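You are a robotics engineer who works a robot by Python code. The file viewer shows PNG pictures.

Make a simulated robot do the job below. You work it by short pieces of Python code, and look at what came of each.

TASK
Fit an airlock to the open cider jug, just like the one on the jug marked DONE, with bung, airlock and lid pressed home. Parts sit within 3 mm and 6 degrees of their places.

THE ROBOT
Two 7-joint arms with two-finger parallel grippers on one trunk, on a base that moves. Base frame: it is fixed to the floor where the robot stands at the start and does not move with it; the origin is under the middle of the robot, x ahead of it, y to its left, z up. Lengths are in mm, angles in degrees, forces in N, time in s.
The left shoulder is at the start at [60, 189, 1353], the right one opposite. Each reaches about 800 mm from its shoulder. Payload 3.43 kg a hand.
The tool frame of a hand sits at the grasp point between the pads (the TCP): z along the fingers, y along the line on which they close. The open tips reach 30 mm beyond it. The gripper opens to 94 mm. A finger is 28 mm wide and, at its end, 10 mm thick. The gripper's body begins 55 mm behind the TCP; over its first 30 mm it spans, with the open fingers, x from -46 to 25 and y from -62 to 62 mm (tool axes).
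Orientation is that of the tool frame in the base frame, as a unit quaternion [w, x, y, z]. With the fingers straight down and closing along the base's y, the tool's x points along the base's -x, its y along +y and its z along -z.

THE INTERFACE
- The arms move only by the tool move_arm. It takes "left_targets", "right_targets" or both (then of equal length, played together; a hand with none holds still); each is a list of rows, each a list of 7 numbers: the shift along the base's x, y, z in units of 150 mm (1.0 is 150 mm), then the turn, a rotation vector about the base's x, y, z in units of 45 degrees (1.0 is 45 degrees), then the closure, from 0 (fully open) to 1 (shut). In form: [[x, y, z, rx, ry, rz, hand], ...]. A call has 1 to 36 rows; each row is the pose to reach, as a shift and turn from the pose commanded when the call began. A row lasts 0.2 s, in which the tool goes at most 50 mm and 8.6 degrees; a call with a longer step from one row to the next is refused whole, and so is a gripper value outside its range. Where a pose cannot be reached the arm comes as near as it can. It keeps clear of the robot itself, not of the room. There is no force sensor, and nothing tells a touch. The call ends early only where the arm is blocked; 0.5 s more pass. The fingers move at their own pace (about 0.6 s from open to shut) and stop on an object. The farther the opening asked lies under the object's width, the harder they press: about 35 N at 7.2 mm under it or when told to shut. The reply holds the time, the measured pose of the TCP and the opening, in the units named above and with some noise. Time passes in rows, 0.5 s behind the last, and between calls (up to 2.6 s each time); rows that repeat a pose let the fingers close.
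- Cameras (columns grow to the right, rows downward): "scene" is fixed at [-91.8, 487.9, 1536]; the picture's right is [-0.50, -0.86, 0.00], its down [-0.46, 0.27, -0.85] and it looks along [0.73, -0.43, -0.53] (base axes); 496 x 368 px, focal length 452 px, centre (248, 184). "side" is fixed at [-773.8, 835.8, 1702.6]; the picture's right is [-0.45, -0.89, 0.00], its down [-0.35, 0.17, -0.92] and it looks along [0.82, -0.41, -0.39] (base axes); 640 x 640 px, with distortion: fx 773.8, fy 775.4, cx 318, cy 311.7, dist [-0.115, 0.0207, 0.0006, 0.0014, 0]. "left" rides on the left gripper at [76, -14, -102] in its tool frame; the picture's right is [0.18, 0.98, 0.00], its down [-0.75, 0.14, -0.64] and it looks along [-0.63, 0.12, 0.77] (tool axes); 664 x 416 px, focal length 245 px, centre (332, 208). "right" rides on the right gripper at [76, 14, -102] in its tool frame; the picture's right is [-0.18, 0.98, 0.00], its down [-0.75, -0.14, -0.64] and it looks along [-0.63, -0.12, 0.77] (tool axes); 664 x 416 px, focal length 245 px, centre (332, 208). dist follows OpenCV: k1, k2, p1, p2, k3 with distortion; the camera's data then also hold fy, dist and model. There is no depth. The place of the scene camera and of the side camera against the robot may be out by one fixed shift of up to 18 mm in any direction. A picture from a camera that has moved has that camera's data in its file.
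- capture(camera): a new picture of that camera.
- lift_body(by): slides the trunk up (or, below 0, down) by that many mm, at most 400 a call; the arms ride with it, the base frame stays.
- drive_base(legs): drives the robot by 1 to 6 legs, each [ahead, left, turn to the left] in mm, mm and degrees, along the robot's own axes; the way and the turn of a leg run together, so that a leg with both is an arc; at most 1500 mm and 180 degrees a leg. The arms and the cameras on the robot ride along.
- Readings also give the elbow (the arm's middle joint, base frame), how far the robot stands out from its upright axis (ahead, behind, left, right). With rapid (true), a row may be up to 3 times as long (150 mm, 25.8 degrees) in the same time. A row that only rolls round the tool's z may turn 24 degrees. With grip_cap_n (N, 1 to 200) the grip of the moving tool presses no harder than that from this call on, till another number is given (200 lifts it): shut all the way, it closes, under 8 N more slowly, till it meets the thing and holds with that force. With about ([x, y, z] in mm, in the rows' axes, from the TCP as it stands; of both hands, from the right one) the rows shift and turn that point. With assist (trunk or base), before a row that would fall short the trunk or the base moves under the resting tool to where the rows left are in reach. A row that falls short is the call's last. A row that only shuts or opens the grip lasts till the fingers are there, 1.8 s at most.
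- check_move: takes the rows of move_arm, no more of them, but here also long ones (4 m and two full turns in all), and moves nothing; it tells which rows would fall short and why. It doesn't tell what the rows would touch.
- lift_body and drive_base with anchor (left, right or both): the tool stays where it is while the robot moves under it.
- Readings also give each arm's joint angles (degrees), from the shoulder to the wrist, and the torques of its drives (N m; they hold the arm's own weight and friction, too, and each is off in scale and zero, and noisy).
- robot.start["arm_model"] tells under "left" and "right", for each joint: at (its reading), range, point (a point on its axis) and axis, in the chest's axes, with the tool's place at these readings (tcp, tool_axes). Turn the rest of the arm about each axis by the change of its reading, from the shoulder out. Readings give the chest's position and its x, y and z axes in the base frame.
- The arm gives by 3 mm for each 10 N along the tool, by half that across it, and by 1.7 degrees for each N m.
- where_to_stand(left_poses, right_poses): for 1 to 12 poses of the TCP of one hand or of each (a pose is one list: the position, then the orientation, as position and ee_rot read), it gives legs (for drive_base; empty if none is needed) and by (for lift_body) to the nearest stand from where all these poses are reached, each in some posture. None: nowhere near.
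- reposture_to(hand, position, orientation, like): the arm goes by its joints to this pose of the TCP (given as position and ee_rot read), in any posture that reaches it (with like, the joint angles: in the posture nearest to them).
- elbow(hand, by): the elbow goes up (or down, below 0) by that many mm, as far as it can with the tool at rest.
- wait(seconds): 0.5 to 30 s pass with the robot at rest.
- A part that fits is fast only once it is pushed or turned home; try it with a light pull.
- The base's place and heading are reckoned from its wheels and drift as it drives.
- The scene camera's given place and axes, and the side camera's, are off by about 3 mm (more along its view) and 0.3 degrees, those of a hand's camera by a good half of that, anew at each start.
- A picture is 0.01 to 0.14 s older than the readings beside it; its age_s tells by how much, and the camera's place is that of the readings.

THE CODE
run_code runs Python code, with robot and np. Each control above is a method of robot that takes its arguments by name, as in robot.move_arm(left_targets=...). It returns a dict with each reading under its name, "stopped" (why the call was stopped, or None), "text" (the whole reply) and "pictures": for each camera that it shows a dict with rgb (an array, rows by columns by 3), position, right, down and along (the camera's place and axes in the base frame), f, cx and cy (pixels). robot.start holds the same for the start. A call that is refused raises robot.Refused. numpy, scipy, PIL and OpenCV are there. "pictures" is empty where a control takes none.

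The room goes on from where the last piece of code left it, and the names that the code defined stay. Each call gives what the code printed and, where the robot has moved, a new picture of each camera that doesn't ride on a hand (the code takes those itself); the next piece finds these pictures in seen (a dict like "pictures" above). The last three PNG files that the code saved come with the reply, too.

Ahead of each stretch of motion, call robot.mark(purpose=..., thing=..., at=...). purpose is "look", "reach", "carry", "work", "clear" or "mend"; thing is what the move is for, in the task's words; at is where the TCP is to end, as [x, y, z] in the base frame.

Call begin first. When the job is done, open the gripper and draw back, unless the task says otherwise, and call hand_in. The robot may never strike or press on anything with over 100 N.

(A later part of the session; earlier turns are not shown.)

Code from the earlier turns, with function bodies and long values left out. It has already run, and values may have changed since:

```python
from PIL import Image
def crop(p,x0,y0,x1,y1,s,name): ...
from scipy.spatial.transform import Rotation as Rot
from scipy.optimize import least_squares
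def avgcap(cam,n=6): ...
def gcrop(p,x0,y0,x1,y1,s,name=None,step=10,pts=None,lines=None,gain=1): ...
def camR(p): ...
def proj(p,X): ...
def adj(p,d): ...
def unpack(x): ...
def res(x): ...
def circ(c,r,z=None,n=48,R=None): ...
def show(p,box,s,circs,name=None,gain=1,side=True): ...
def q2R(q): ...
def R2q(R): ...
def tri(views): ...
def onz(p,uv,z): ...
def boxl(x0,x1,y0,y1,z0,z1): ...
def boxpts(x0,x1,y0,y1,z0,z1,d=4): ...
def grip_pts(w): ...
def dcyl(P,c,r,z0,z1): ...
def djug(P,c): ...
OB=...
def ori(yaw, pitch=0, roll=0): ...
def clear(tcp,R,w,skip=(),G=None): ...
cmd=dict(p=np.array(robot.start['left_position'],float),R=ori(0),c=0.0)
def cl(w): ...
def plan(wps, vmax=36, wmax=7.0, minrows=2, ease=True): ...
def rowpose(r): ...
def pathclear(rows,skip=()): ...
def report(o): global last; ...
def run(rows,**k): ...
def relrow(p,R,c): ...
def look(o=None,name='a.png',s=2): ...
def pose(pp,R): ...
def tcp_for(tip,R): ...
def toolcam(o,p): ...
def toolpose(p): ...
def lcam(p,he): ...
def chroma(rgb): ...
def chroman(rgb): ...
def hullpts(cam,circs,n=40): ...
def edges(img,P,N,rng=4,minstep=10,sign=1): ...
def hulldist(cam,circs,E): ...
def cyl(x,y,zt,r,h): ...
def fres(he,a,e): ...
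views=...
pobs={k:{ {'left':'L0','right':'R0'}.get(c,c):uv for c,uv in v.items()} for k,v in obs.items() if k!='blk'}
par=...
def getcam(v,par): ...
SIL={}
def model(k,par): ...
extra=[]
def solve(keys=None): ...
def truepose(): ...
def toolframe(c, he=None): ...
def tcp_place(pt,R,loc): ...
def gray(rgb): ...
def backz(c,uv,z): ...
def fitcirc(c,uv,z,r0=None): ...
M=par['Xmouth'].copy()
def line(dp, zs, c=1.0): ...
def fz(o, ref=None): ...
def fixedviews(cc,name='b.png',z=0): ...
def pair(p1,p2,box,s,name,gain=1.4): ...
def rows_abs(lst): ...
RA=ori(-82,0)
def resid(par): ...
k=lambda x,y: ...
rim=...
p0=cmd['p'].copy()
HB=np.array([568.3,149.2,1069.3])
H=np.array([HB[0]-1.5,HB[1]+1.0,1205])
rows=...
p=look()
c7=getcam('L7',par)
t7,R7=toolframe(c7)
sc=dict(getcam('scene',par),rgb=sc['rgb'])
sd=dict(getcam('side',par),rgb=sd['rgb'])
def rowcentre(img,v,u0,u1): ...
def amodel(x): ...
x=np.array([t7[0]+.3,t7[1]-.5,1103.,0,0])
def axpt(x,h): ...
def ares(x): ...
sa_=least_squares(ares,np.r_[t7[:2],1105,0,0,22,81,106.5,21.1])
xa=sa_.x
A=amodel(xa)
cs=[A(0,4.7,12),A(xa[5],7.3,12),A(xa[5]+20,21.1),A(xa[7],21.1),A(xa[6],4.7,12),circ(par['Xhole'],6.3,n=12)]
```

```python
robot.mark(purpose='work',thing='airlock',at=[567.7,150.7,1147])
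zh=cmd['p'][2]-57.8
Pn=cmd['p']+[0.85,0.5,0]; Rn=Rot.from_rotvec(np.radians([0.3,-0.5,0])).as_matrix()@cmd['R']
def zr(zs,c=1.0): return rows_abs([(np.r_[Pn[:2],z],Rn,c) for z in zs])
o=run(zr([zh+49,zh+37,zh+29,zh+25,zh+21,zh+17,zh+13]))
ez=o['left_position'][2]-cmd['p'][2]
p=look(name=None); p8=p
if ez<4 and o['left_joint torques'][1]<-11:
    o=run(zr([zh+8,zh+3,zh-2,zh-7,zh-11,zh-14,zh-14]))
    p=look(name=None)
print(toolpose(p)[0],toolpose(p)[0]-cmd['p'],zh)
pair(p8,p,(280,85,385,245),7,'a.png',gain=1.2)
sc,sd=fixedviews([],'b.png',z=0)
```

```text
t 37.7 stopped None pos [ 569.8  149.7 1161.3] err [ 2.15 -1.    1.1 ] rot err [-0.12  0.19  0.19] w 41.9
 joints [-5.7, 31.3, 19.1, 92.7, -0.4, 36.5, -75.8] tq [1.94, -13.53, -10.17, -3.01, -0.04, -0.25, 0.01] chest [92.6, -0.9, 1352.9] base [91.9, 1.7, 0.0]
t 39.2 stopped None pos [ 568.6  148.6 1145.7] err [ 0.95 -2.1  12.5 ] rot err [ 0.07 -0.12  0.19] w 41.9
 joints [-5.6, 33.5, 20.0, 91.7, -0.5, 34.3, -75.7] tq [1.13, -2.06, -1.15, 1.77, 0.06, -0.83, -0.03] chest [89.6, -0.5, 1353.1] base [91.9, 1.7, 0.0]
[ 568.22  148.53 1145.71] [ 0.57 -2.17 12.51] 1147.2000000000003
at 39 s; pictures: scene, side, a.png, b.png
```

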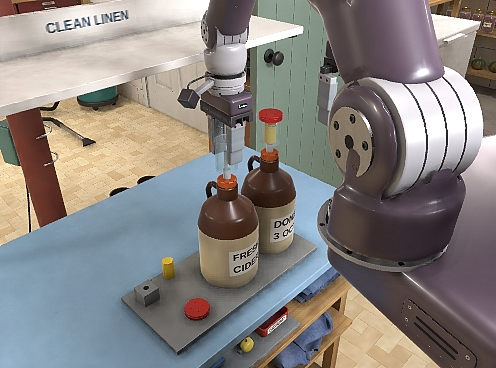

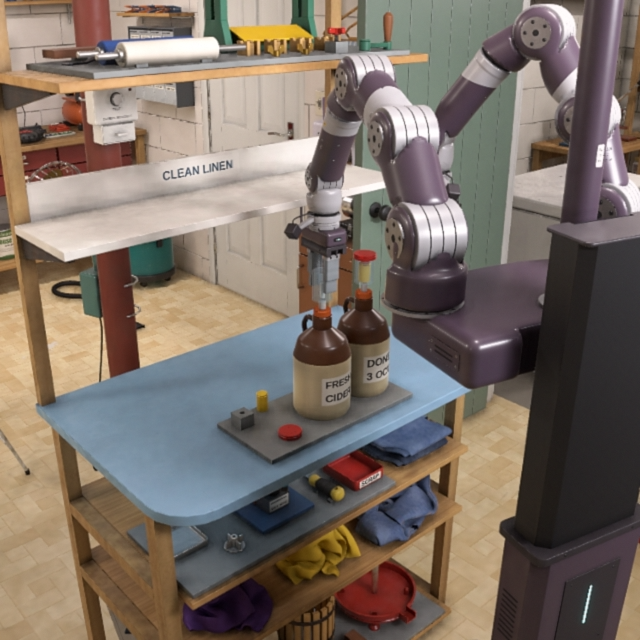

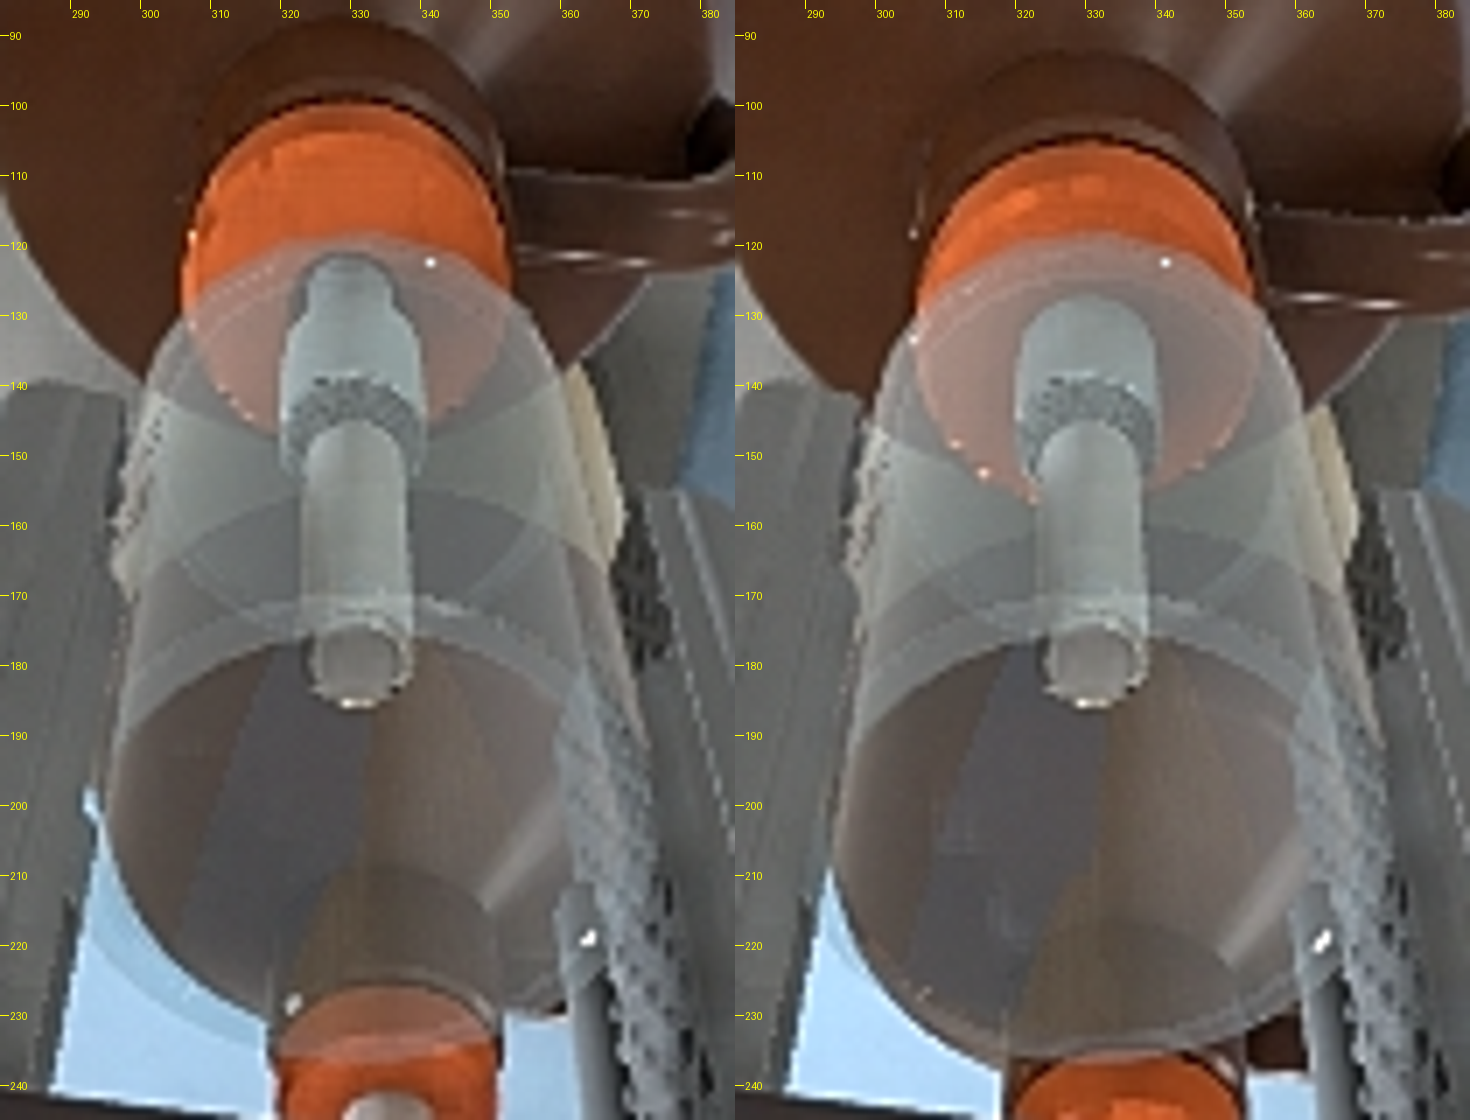

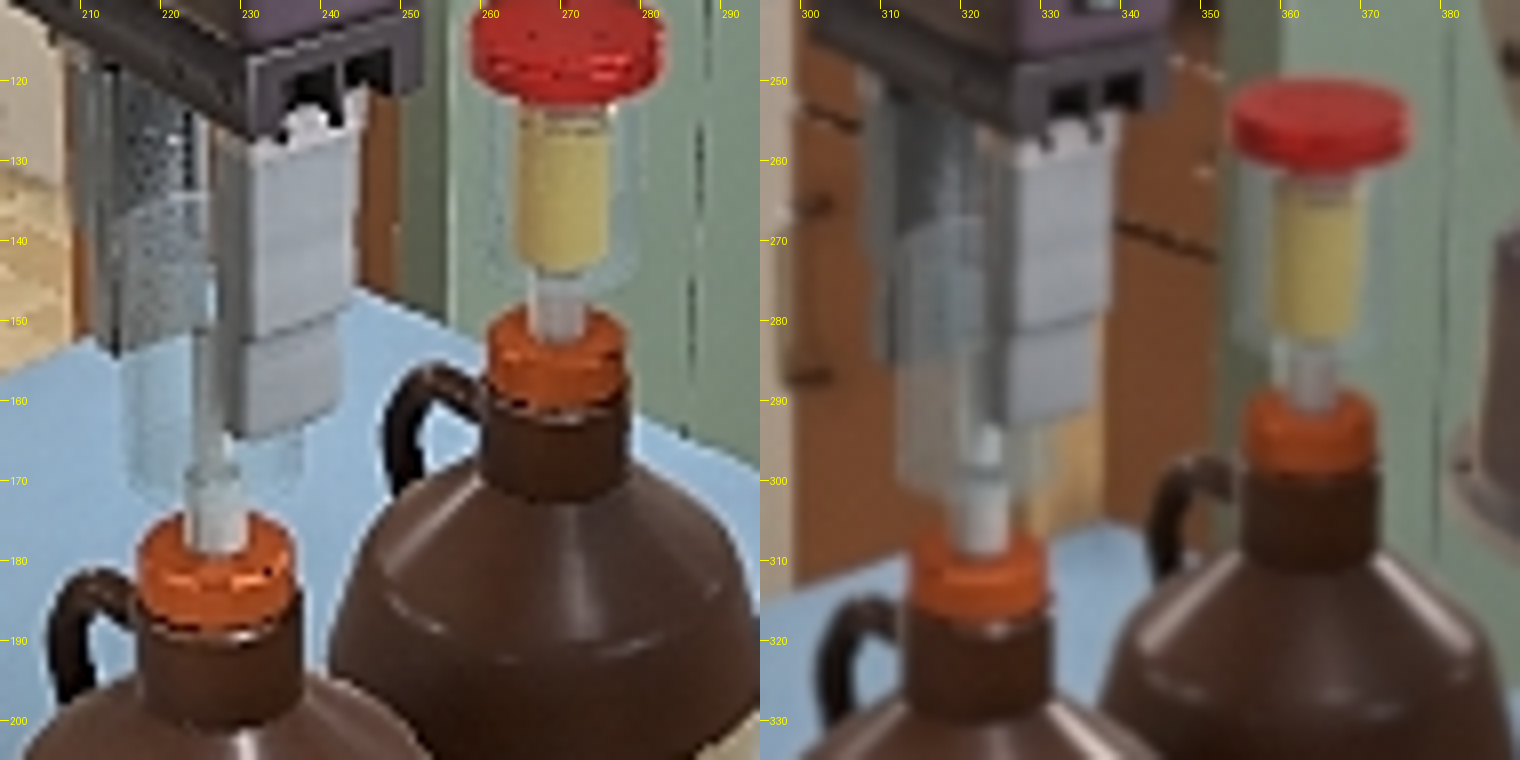

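```python
pb=p; zh=1145.7
o=run(zr([zh-7,zh-2,zh+1.3,zh+3,zh+3]))
p=look(name=None); print(toolpose(p)[0],toolpose(p)[0]-cmd['p'])
pair(pb,p,(280,85,385,245),7,'a.png',gain=1.2)
```

```text
t 40.2 stopped None pos [ 569.   149.  1145.8] err [ 1.35 -1.7  -2.9 ] rot err [-0.03  0.11  0.35] w 41.8
 joints [-5.5, 32.6, 20.2, 92.6, -0.3, 34.1, -76.0] tq [3.08, -16.77, -12.1, -3.58, -0.51, -0.37, -0.13] chest [93.6, 0.0, 1351.6] base [91.9, 1.7, 0.0]
[ 568.07  150.18 1146.33] [ 0.42 -0.52 -2.37]
at 40 s; pictures: scene, side, a.png
```

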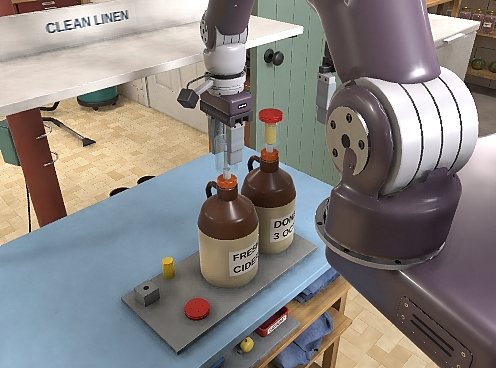

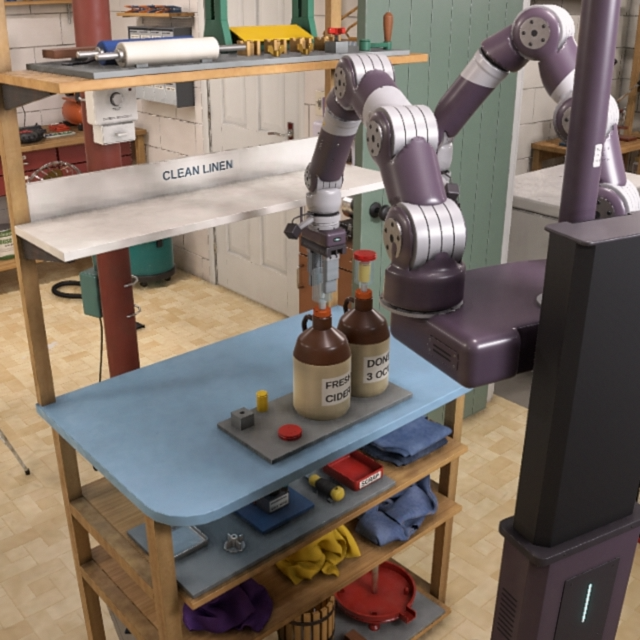

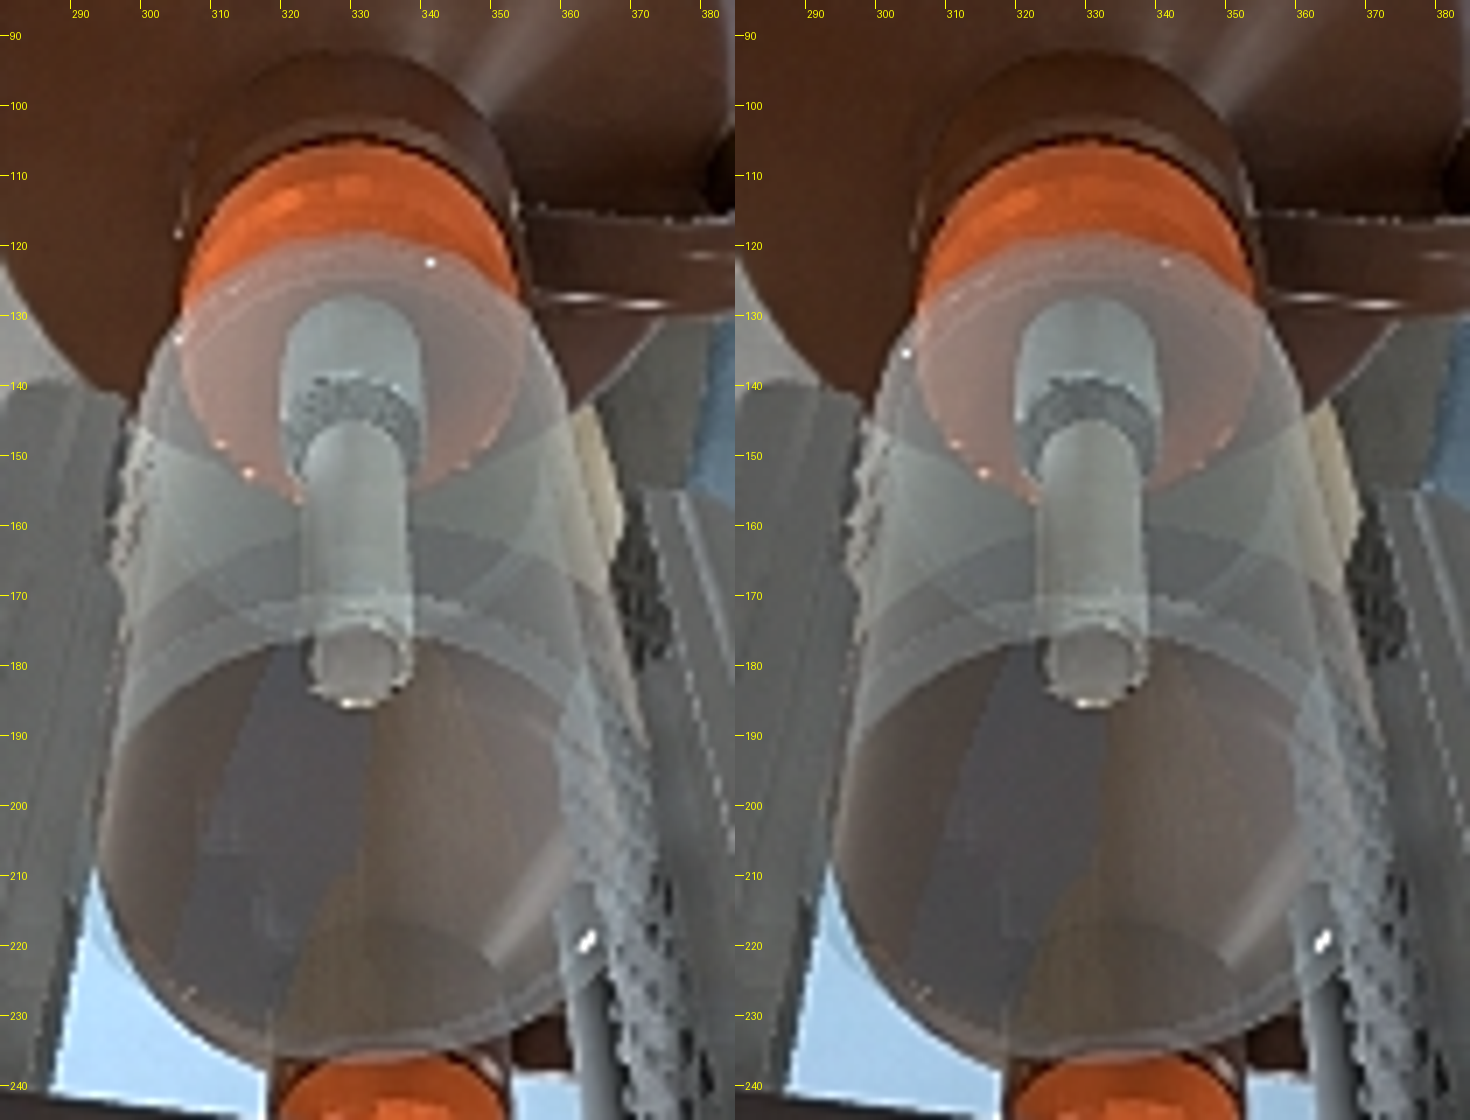

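```python
c9=lcam(p,par['he']); t9,R9=toolframe(c9)
E=np.linspace([821,-203,1263],[587.6,658,1263],200)
def inview(c,X):
    m=((X-c['position'])@c['along'])>20; return proj(c,X[m])
ims=[gcrop(dict(getcam(v,par),rgb=views[v]['rgb']),0,0,664,416,1,None,0,pts=inview(getcam(v,par),E)[::3]) for v in('R0','R1','L1','L7')]
im=Image.new('RGB',(1328,832))
for i,a in enumerate(ims): im.paste(a,(664*(i%2),416*(i//2)))
im.save('a.png')
F=par['Xfloat'].copy(); M=par['Xmouth'].copy()
OB['air']=lambda P:dcyl(P,M,21.3,1055,1153.5)
for k_ in('cup','bung'): OB.pop(k_,None)
OB['blk']=lambda P:dcyl(P,[577.4,334.7],28,800,860)
save=dict(cmd)
p0=np.r_[cmd['p'][:2]+[0.5,-0.8],1146.0]; cmd.update(p=p0,c=cl(58))
wps=[(p0+[-2,16,6],RA,cl(58)),(np.array([566,215,1135]),RA,cl(56)),(np.array([580,258,1040]),RA,cl(48)),(np.array([612,271,965]),RA,cl(44)),(np.r_[F[:2],930],RA,cl(42))]
rows=plan(wps,vmax=32)
for r_ in rows:
    pp,RR=rowpose(r_); print(pp.round(),clear(pp,RR,94*(1-r_[6]))[:2])
cmd.update(save)
```

```text
[ 567.  160. 1151.] [(7.5, 'fing', 'air'), (52.2, 'body', 'air')]
[ 566.  186. 1149.] [(13.0, 'fing', 'air'), (50.2, 'body', 'air')]
[ 566.  214. 1136.] [(33.6, 'fing', 'air'), (37.1, 'body', 'air')]
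[ 568.  233. 1111.] [(20.3, 'body', 'air'), (48.7, 'fing', 'jug')]
[ 572.  246. 1082.] [(27.5, 'body', 'air'), (51.0, 'fing', 'jug')]
[ 577.  255. 1053.] [(35.8, 'body', 'air'), (41.7, 'wrist', 'air')]
[ 586.  262. 1023.] [(40.2, 'fing', 'jug'), (41.9, 'body', 'air')]
[600. 268. 996.] [(36.4, 'body', 'jug'), (38.3, 'fing', 'jug')]
[611. 271. 967.] [(28.3, 'body', 'jug'), (37.6, 'wrist', 'shelf')]
[616. 272. 941.] [(16.8, 'body', 'jug'), (37.7, 'fing', 'float')]
[618. 272. 930.] [(13.7, 'body', 'jug'), (27.4, 'fing', 'float')]
at 40 s; pictures: a.png
```

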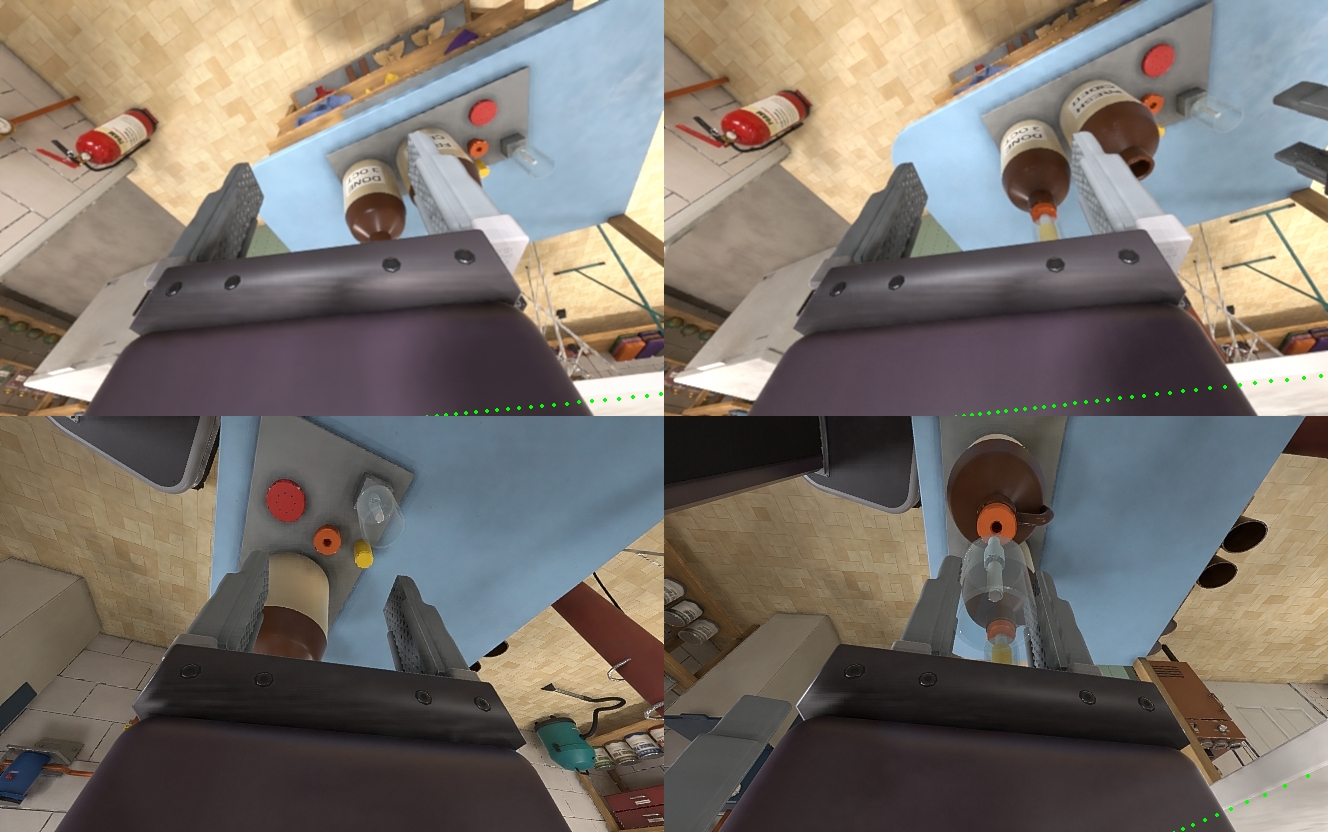

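```python
robot.mark(purpose='clear',thing='airlock',at=[566,215,1135])
o=run(rows_abs([(p0,cmd['R'],1),(p0,cmd['R'],cl(58))]))
p=look(name=None); pA=p
robot.mark(purpose='reach',thing='yellow float',at=[617.7,272.2,894])
G_=np.r_[F[0]-1.0,F[1],893.5]
wps=[(p0+[-1,18,5],RA,cl(58)),(np.array([567,222,1135]),RA,cl(56)),(np.array([580,260,1040]),RA,cl(48)),(np.array([610,272,965]),RA,cl(44)),(np.r_[G_[:2],925],RA,cl(42)),(G_,RA,cl(42))]
rows=plan(wps,vmax=32); print(len(rows),pathclear(rows,('float',)))
rows+=[rows[-1],rows[-1][:6]+[1.0]]
o=run(rows,grip_cap_n=14)
p=look(); c=lcam(p,par['he']); print(toolpose(p)[0],toolpose(p)[0]-cmd['p'])
show(c,(285,100,380,215),7,cyl(*F,12.1,41),'b.png',gain=1.3)
sc,sd=fixedviews([],'c.png',z=0)
```

```text
t 41.4 stopped None pos [ 568.2  149.3 1146.9] err [ 0.05 -0.6   0.9 ] rot err [ 0.15 -0.2   0.28] w 57.9
 joints [-5.8, 32.6, 20.2, 92.4, -1.1, 34.1, -75.0] tq [1.12, -13.31, -9.52, -2.27, 0.05, 0.02, 0.02] chest [91.8, -0.0, 1351.5] base [91.9, 1.8, 0.0]
12 [((6.9, 'fing', 'air'), [567.0, 160.0, 1150.0]), ((8.5, 'body', 'jug'), [617.0, 272.0, 894.0])]
t 45.5 stopped None pos [617.9 269.8 891.2] err [ 1.13 -2.39 -2.3 ] rot err [ 0.09 -0.08  0.28] w 24.0
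 joints [9.9, 81.8, 16.3, 53.0, 0.1, 28.7, -91.7] tq [0.95, -17.16, -9.0, -1.99, 0.12, 0.09, -0.04] chest [92.3, 0.4, 1351.5] base [91.9, 1.7, 0.0]
[617.65 271.62 892.81] [ 0.87 -0.57 -0.69]
at 46 s; pictures: scene, side, a.png, b.png, c.png
```

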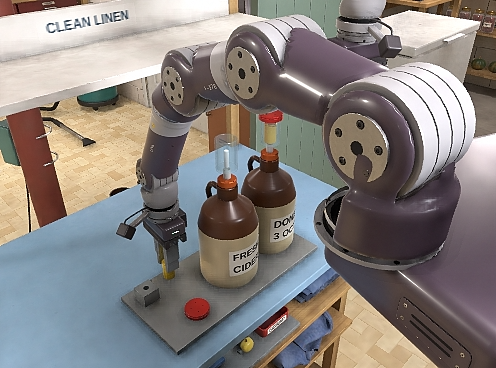

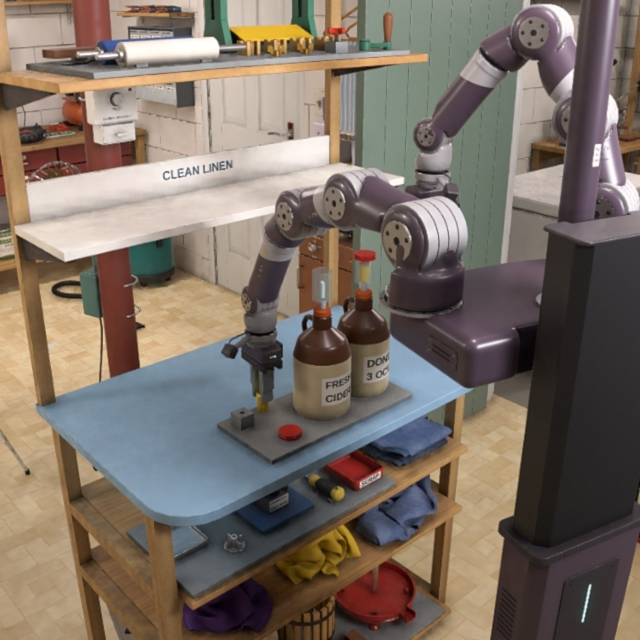

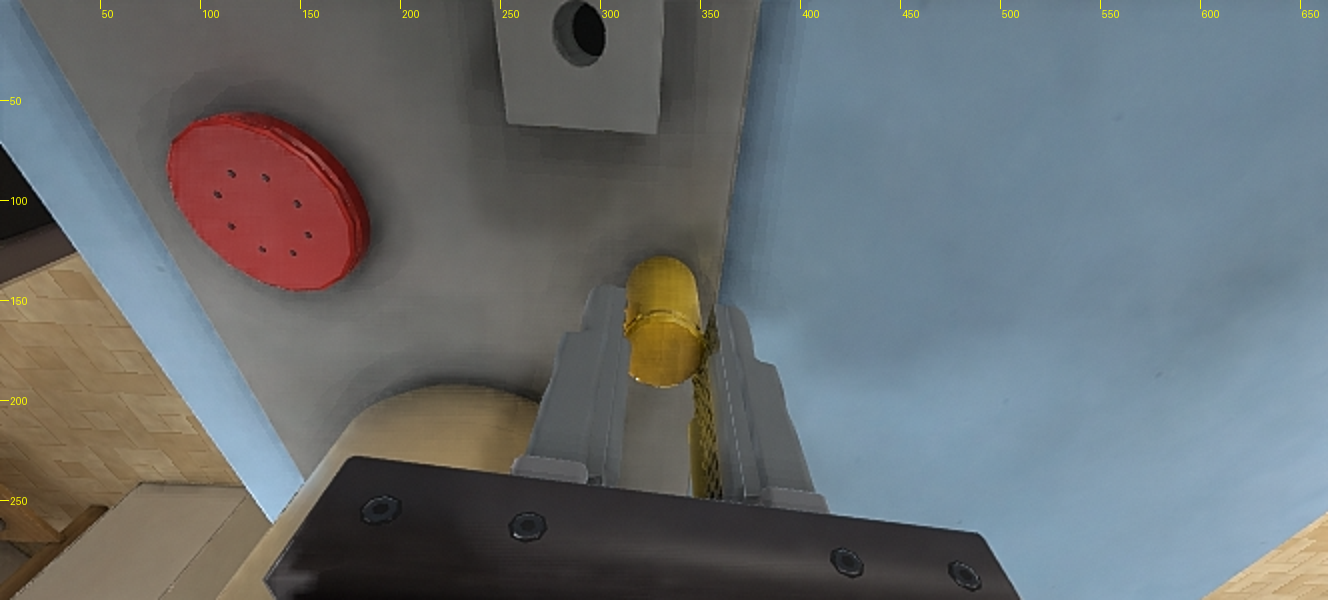

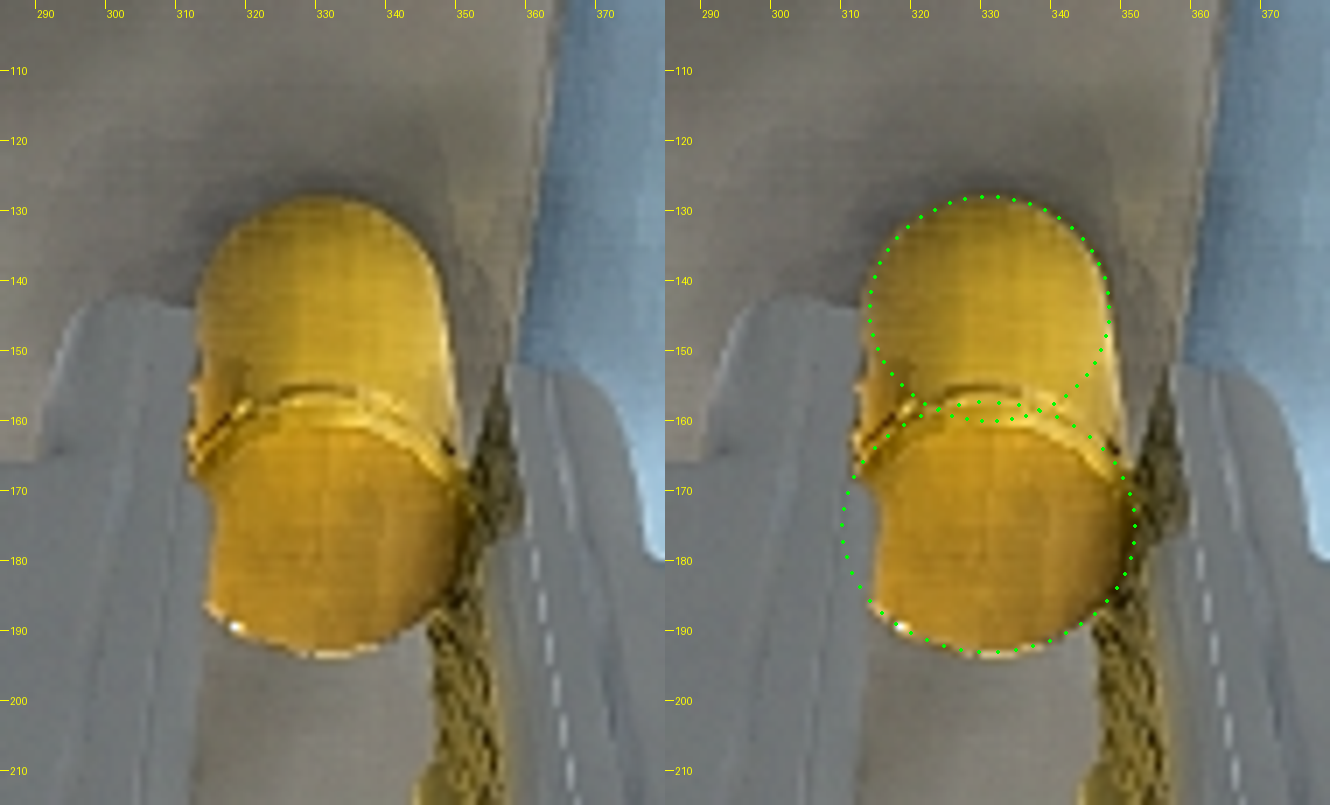

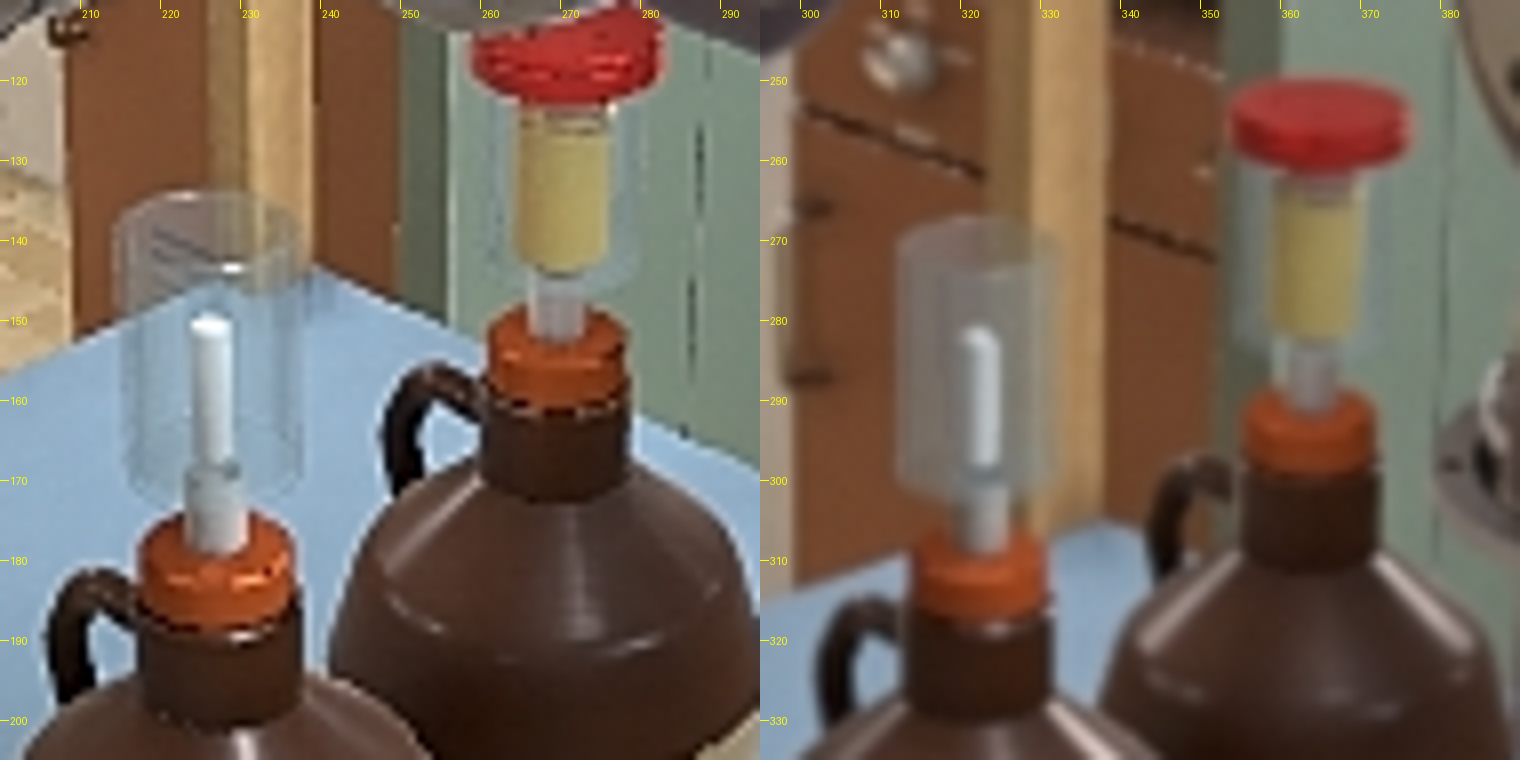

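```python
pF=p; views['L8']=p; par['nL8']=np.zeros(6)
for it in range(2):
    c=getcam('L8',par); Pp,N=hullpts(c,model('lid',par),32); SIL['lid','L8']=edges(chroma(p['rgb']),Pp,N,4)
    s=solve(['nL8'])
c8=getcam('L8',par); t8,R8=toolframe(c8); print(par['nL8'],t8)
f_top=R8.T@(F-t8); f_ax=R8.T@np.array([0,0,1.]); print(f_top,f_ax)
p0=cmd['p'].copy(); H=np.array([567.9,149.5,1232.])
wps=[(p0+[-1,1,45],RA,1),(np.array([590,272,1010]),RA,1),(np.array([574,262,1110]),RA,1),(np.array([569,232,1200]),RA,1),(np.array([568,182,1231]),RA,1),(H,RA,1)]
rows=plan(wps,vmax=36)
for r_ in rows:
    pp,RR=rowpose(r_); bb=pp+[0,0,-62]; print(pp.round(),clear(pp,RR,24,('float',))[:2],OB['air'](circ(bb,12)).min().round())
ck=robot.check_move(left_targets=[[float(v) for v in r_] for r_ in rows])['text']; print(ck)
if 'every row' in ck:
    robot.mark(purpose='carry',thing='yellow float',at=[568,149.5,1187])
    o=run(rows+[rows[-1]])
    p=look(); c=lcam(p,par['he']); print(toolpose(p)[0],toolpose(p)[0]-cmd['p'])
    t,R=toolframe(c); AX=np.array([568.4,149.2])
    cs=[circ(AX,21.2,1153),circ(AX,4.7,1128.4,12),circ(t+R@f_top,12.1),circ(t+R@(f_top-41*f_ax),12.1)]
    show(c,(285,75,380,215),7,cs,'b.png',gain=1.2)
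    sc,sd=fixedviews([],'c.png',z=10)
```

```text
[-0.75 -0.43 -0.51  0.    0.   -0.  ] [616.89 271.19 892.3 ]
[ 0.87  1.02 19.02] [-0. -0. -1.]
[617. 273. 906.] [(9.0, 'body', 'jug'), (30.3, 'fing', 'blk')] 233.0
[616. 273. 937.] [(16.7, 'body', 'jug'), (44.7, 'wrist', 'jug')] 206.0
[606. 273. 971.] [(32.9, 'body', 'jug'), (40.6, 'wrist', 'shelf')] 174.0
[ 592.  272. 1004.] [(42.8, 'body', 'jug'), (45.0, 'fing', 'jug')] 145.0
[ 584.  270. 1040.] [(50.6, 'body', 'air'), (53.8, 'fing', 'jug')] 118.0
[ 578.  267. 1075.] [(47.8, 'body', 'air'), (63.3, 'wrist', 'air')] 95.0
[ 574.  262. 1111.] [(45.1, 'body', 'air'), (66.7, 'body', 'shelf')] 80.0
[ 572.  255. 1146.] [(59.8, 'body', 'air'), (67.1, 'body', 'shelf')] 72.0
[ 570.  243. 1180.] [(57.3, 'fing', 'air'), (71.8, 'body', 'shelf')] 60.0
[ 569.  223. 1210.] [(46.1, 'fing', 'air'), (78.1, 'body', 'shelf')] 40.0
[ 568.  193. 1229.] [(46.1, 'fing', 'air'), (88.3, 'body', 'shelf')] 17.0
[ 568.  162. 1232.] [(48.3, 'fing', 'air'), (96.8, 'body', 'shelf')] 16.0
[ 568.  150. 1232.] [(48.5, 'fing', 'air'), (100.1, 'body', 'shelf')] 16.0
every row is in reach
t 48.6 stopped None pos [ 568.2  151.4 1233.2] err [0.3 1.9 1.2] rot err [ 0.09 -0.08  0.28] w 24.0
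 joints [-5.3, 25.8, 12.5, 94.9, 0.0, 46.5, -76.4] tq [1.66, -12.67, -8.94, -3.54, 0.1, -0.06, -0.05] chest [91.8, 0.1, 1351.8] base [91.9, 1.7, 0.0]
[ 567.97  151.69 1233.79] [0.07 2.19 1.79]
at 49 s; pictures: scene, side, a.png, b.png, c.png
```

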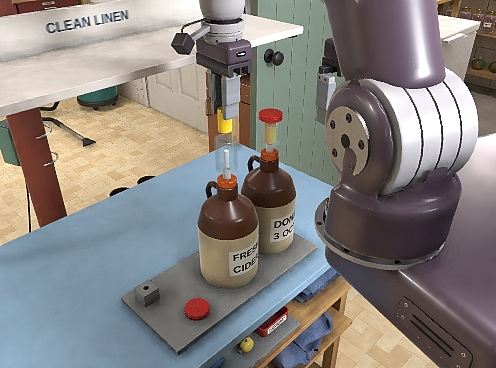

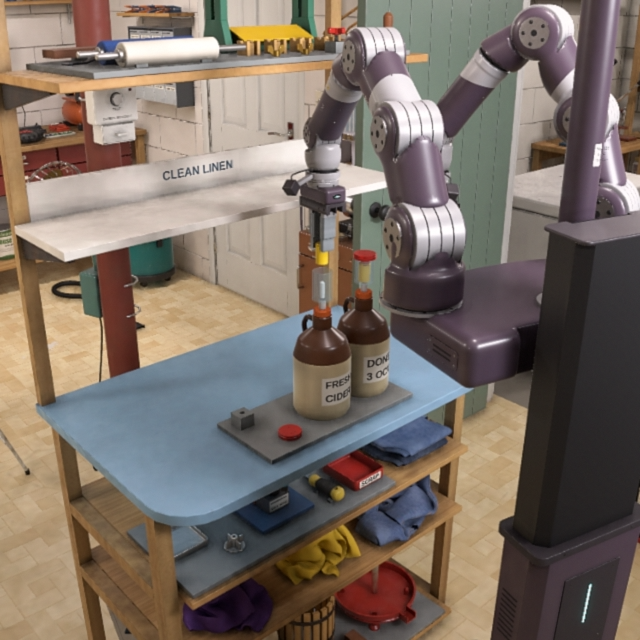

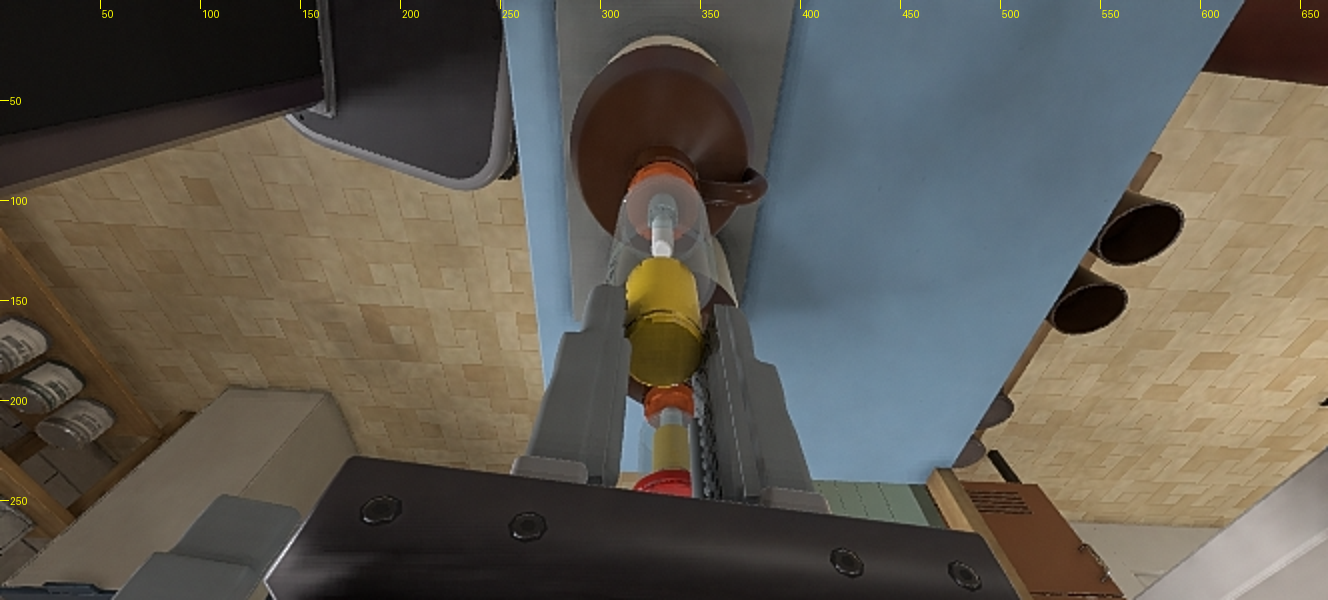

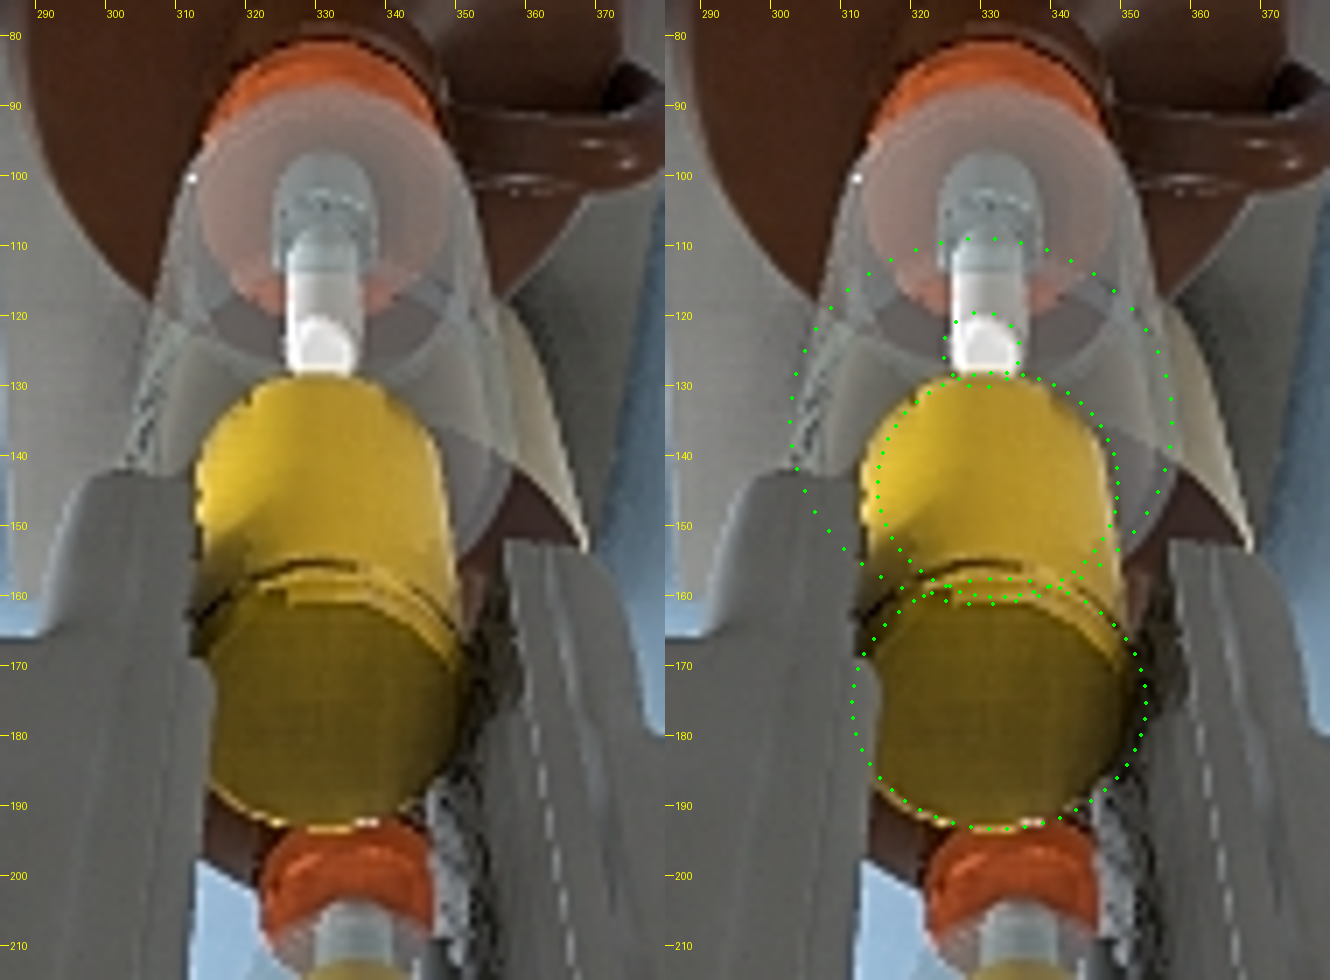

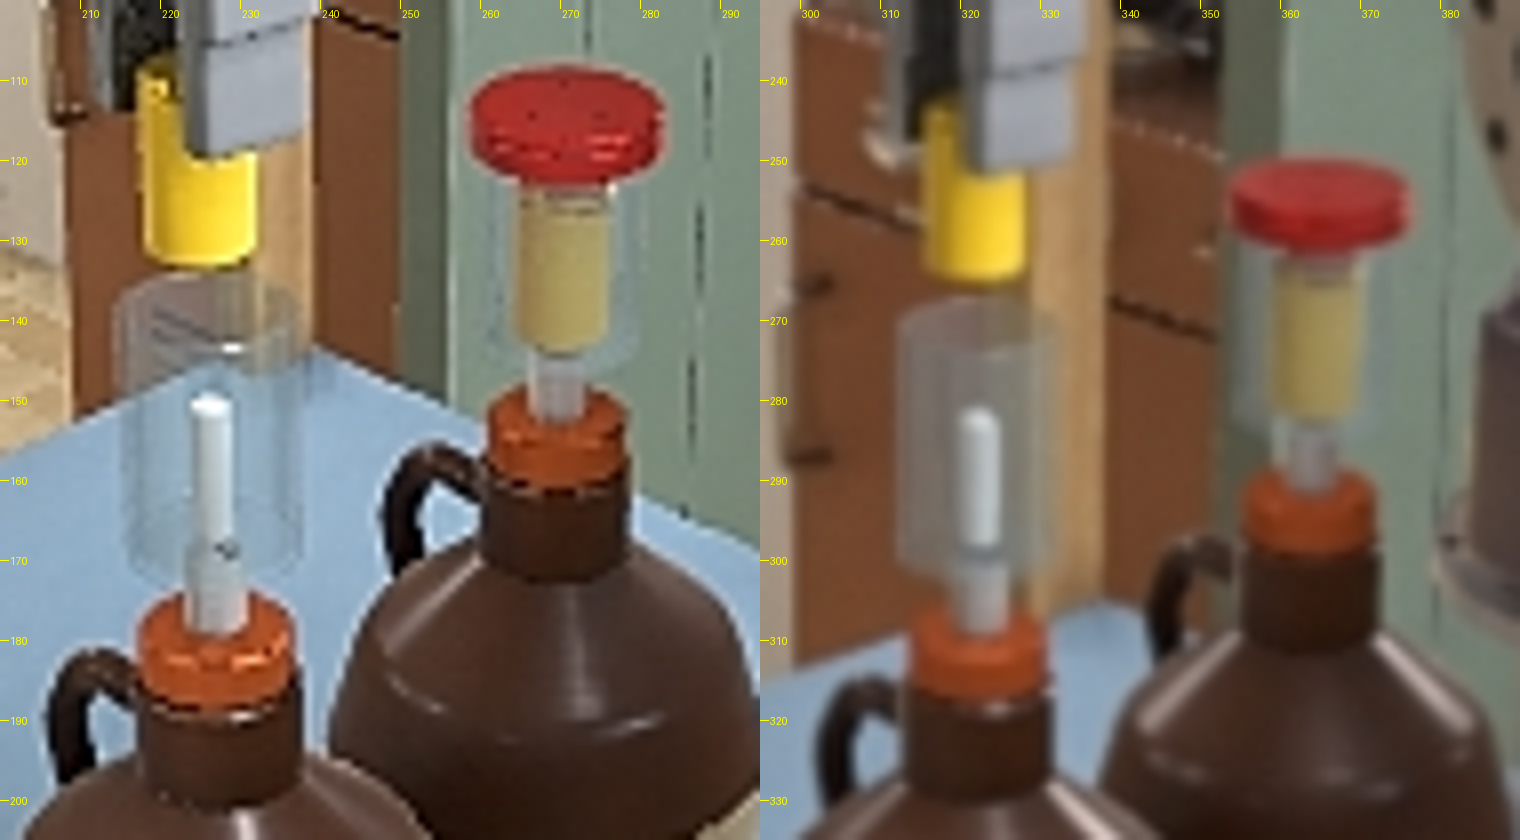

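```python
cF=lcam(pF,par['he']); tF,RF=toolframe(cF)
f_top=RF.T@(F-tF); f_ax=RF.T@np.array([0,0,1.]); print(f_top)
views['L9']=p; par['nL9']=np.zeros(6)
pobs['tube2']=dict(L9=(330.8,125.0),scene=(226.2,150.3),side=(322.4,281.6)); par['Xtube2']=np.array([568.4,149.2,1128.4])
s=solve(['nL9','Xtube2']); print(par['nL9'],par['Xtube2'])
c9=getcam('L9',par); t9,R9=toolframe(c9); fb=t9+R9@(f_top-41*f_ax); print('tcp',t9,'cmd',cmd['p'],'float bottom',fb,'offset',fb-par['Xtube2'])
print('scene',proj(sc,fb),proj(sc,par['Xtube2']),[(v,rowcentre(chroma(sc['rgb']),v,213,233)) for v in (129,130)])
print('side',proj(sd,fb),proj(sd,par['Xtube2']))
AX=par['Xtube2']
cs=[circ(AX,21.2,1153,24),circ(AX,4.7,None,8),circ(t9+R9@f_top,12.1,n=16),circ(fb,12.1,n=16)]
show(sc,(208,100,248,190),12,cs,'a.png'); show(sd,(303,235,343,320),12,cs,'b.png')
```

```text
[ 0.55  0.21 19.53]
[-0.18 -0.46  0.13 -0.01  0.   -0.  ] [ 568.36  149.49 1130.37]
tcp [ 567.78  151.22 1233.94] cmd [ 567.9  149.5 1232. ] float bottom [ 568.06  151.93 1173.41] offset [-0.3   2.44 43.04]
scene [[224.3  129.62]] [[226.01 150.22]] [(129, (np.float64(225.0), np.float64(11.34))), (130, (np.float64(225.03), np.float64(10.95)))]
side [[321.32 262.44]] [[322.22 281.81]]
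at 49 s; pictures: a.png, b.png
```

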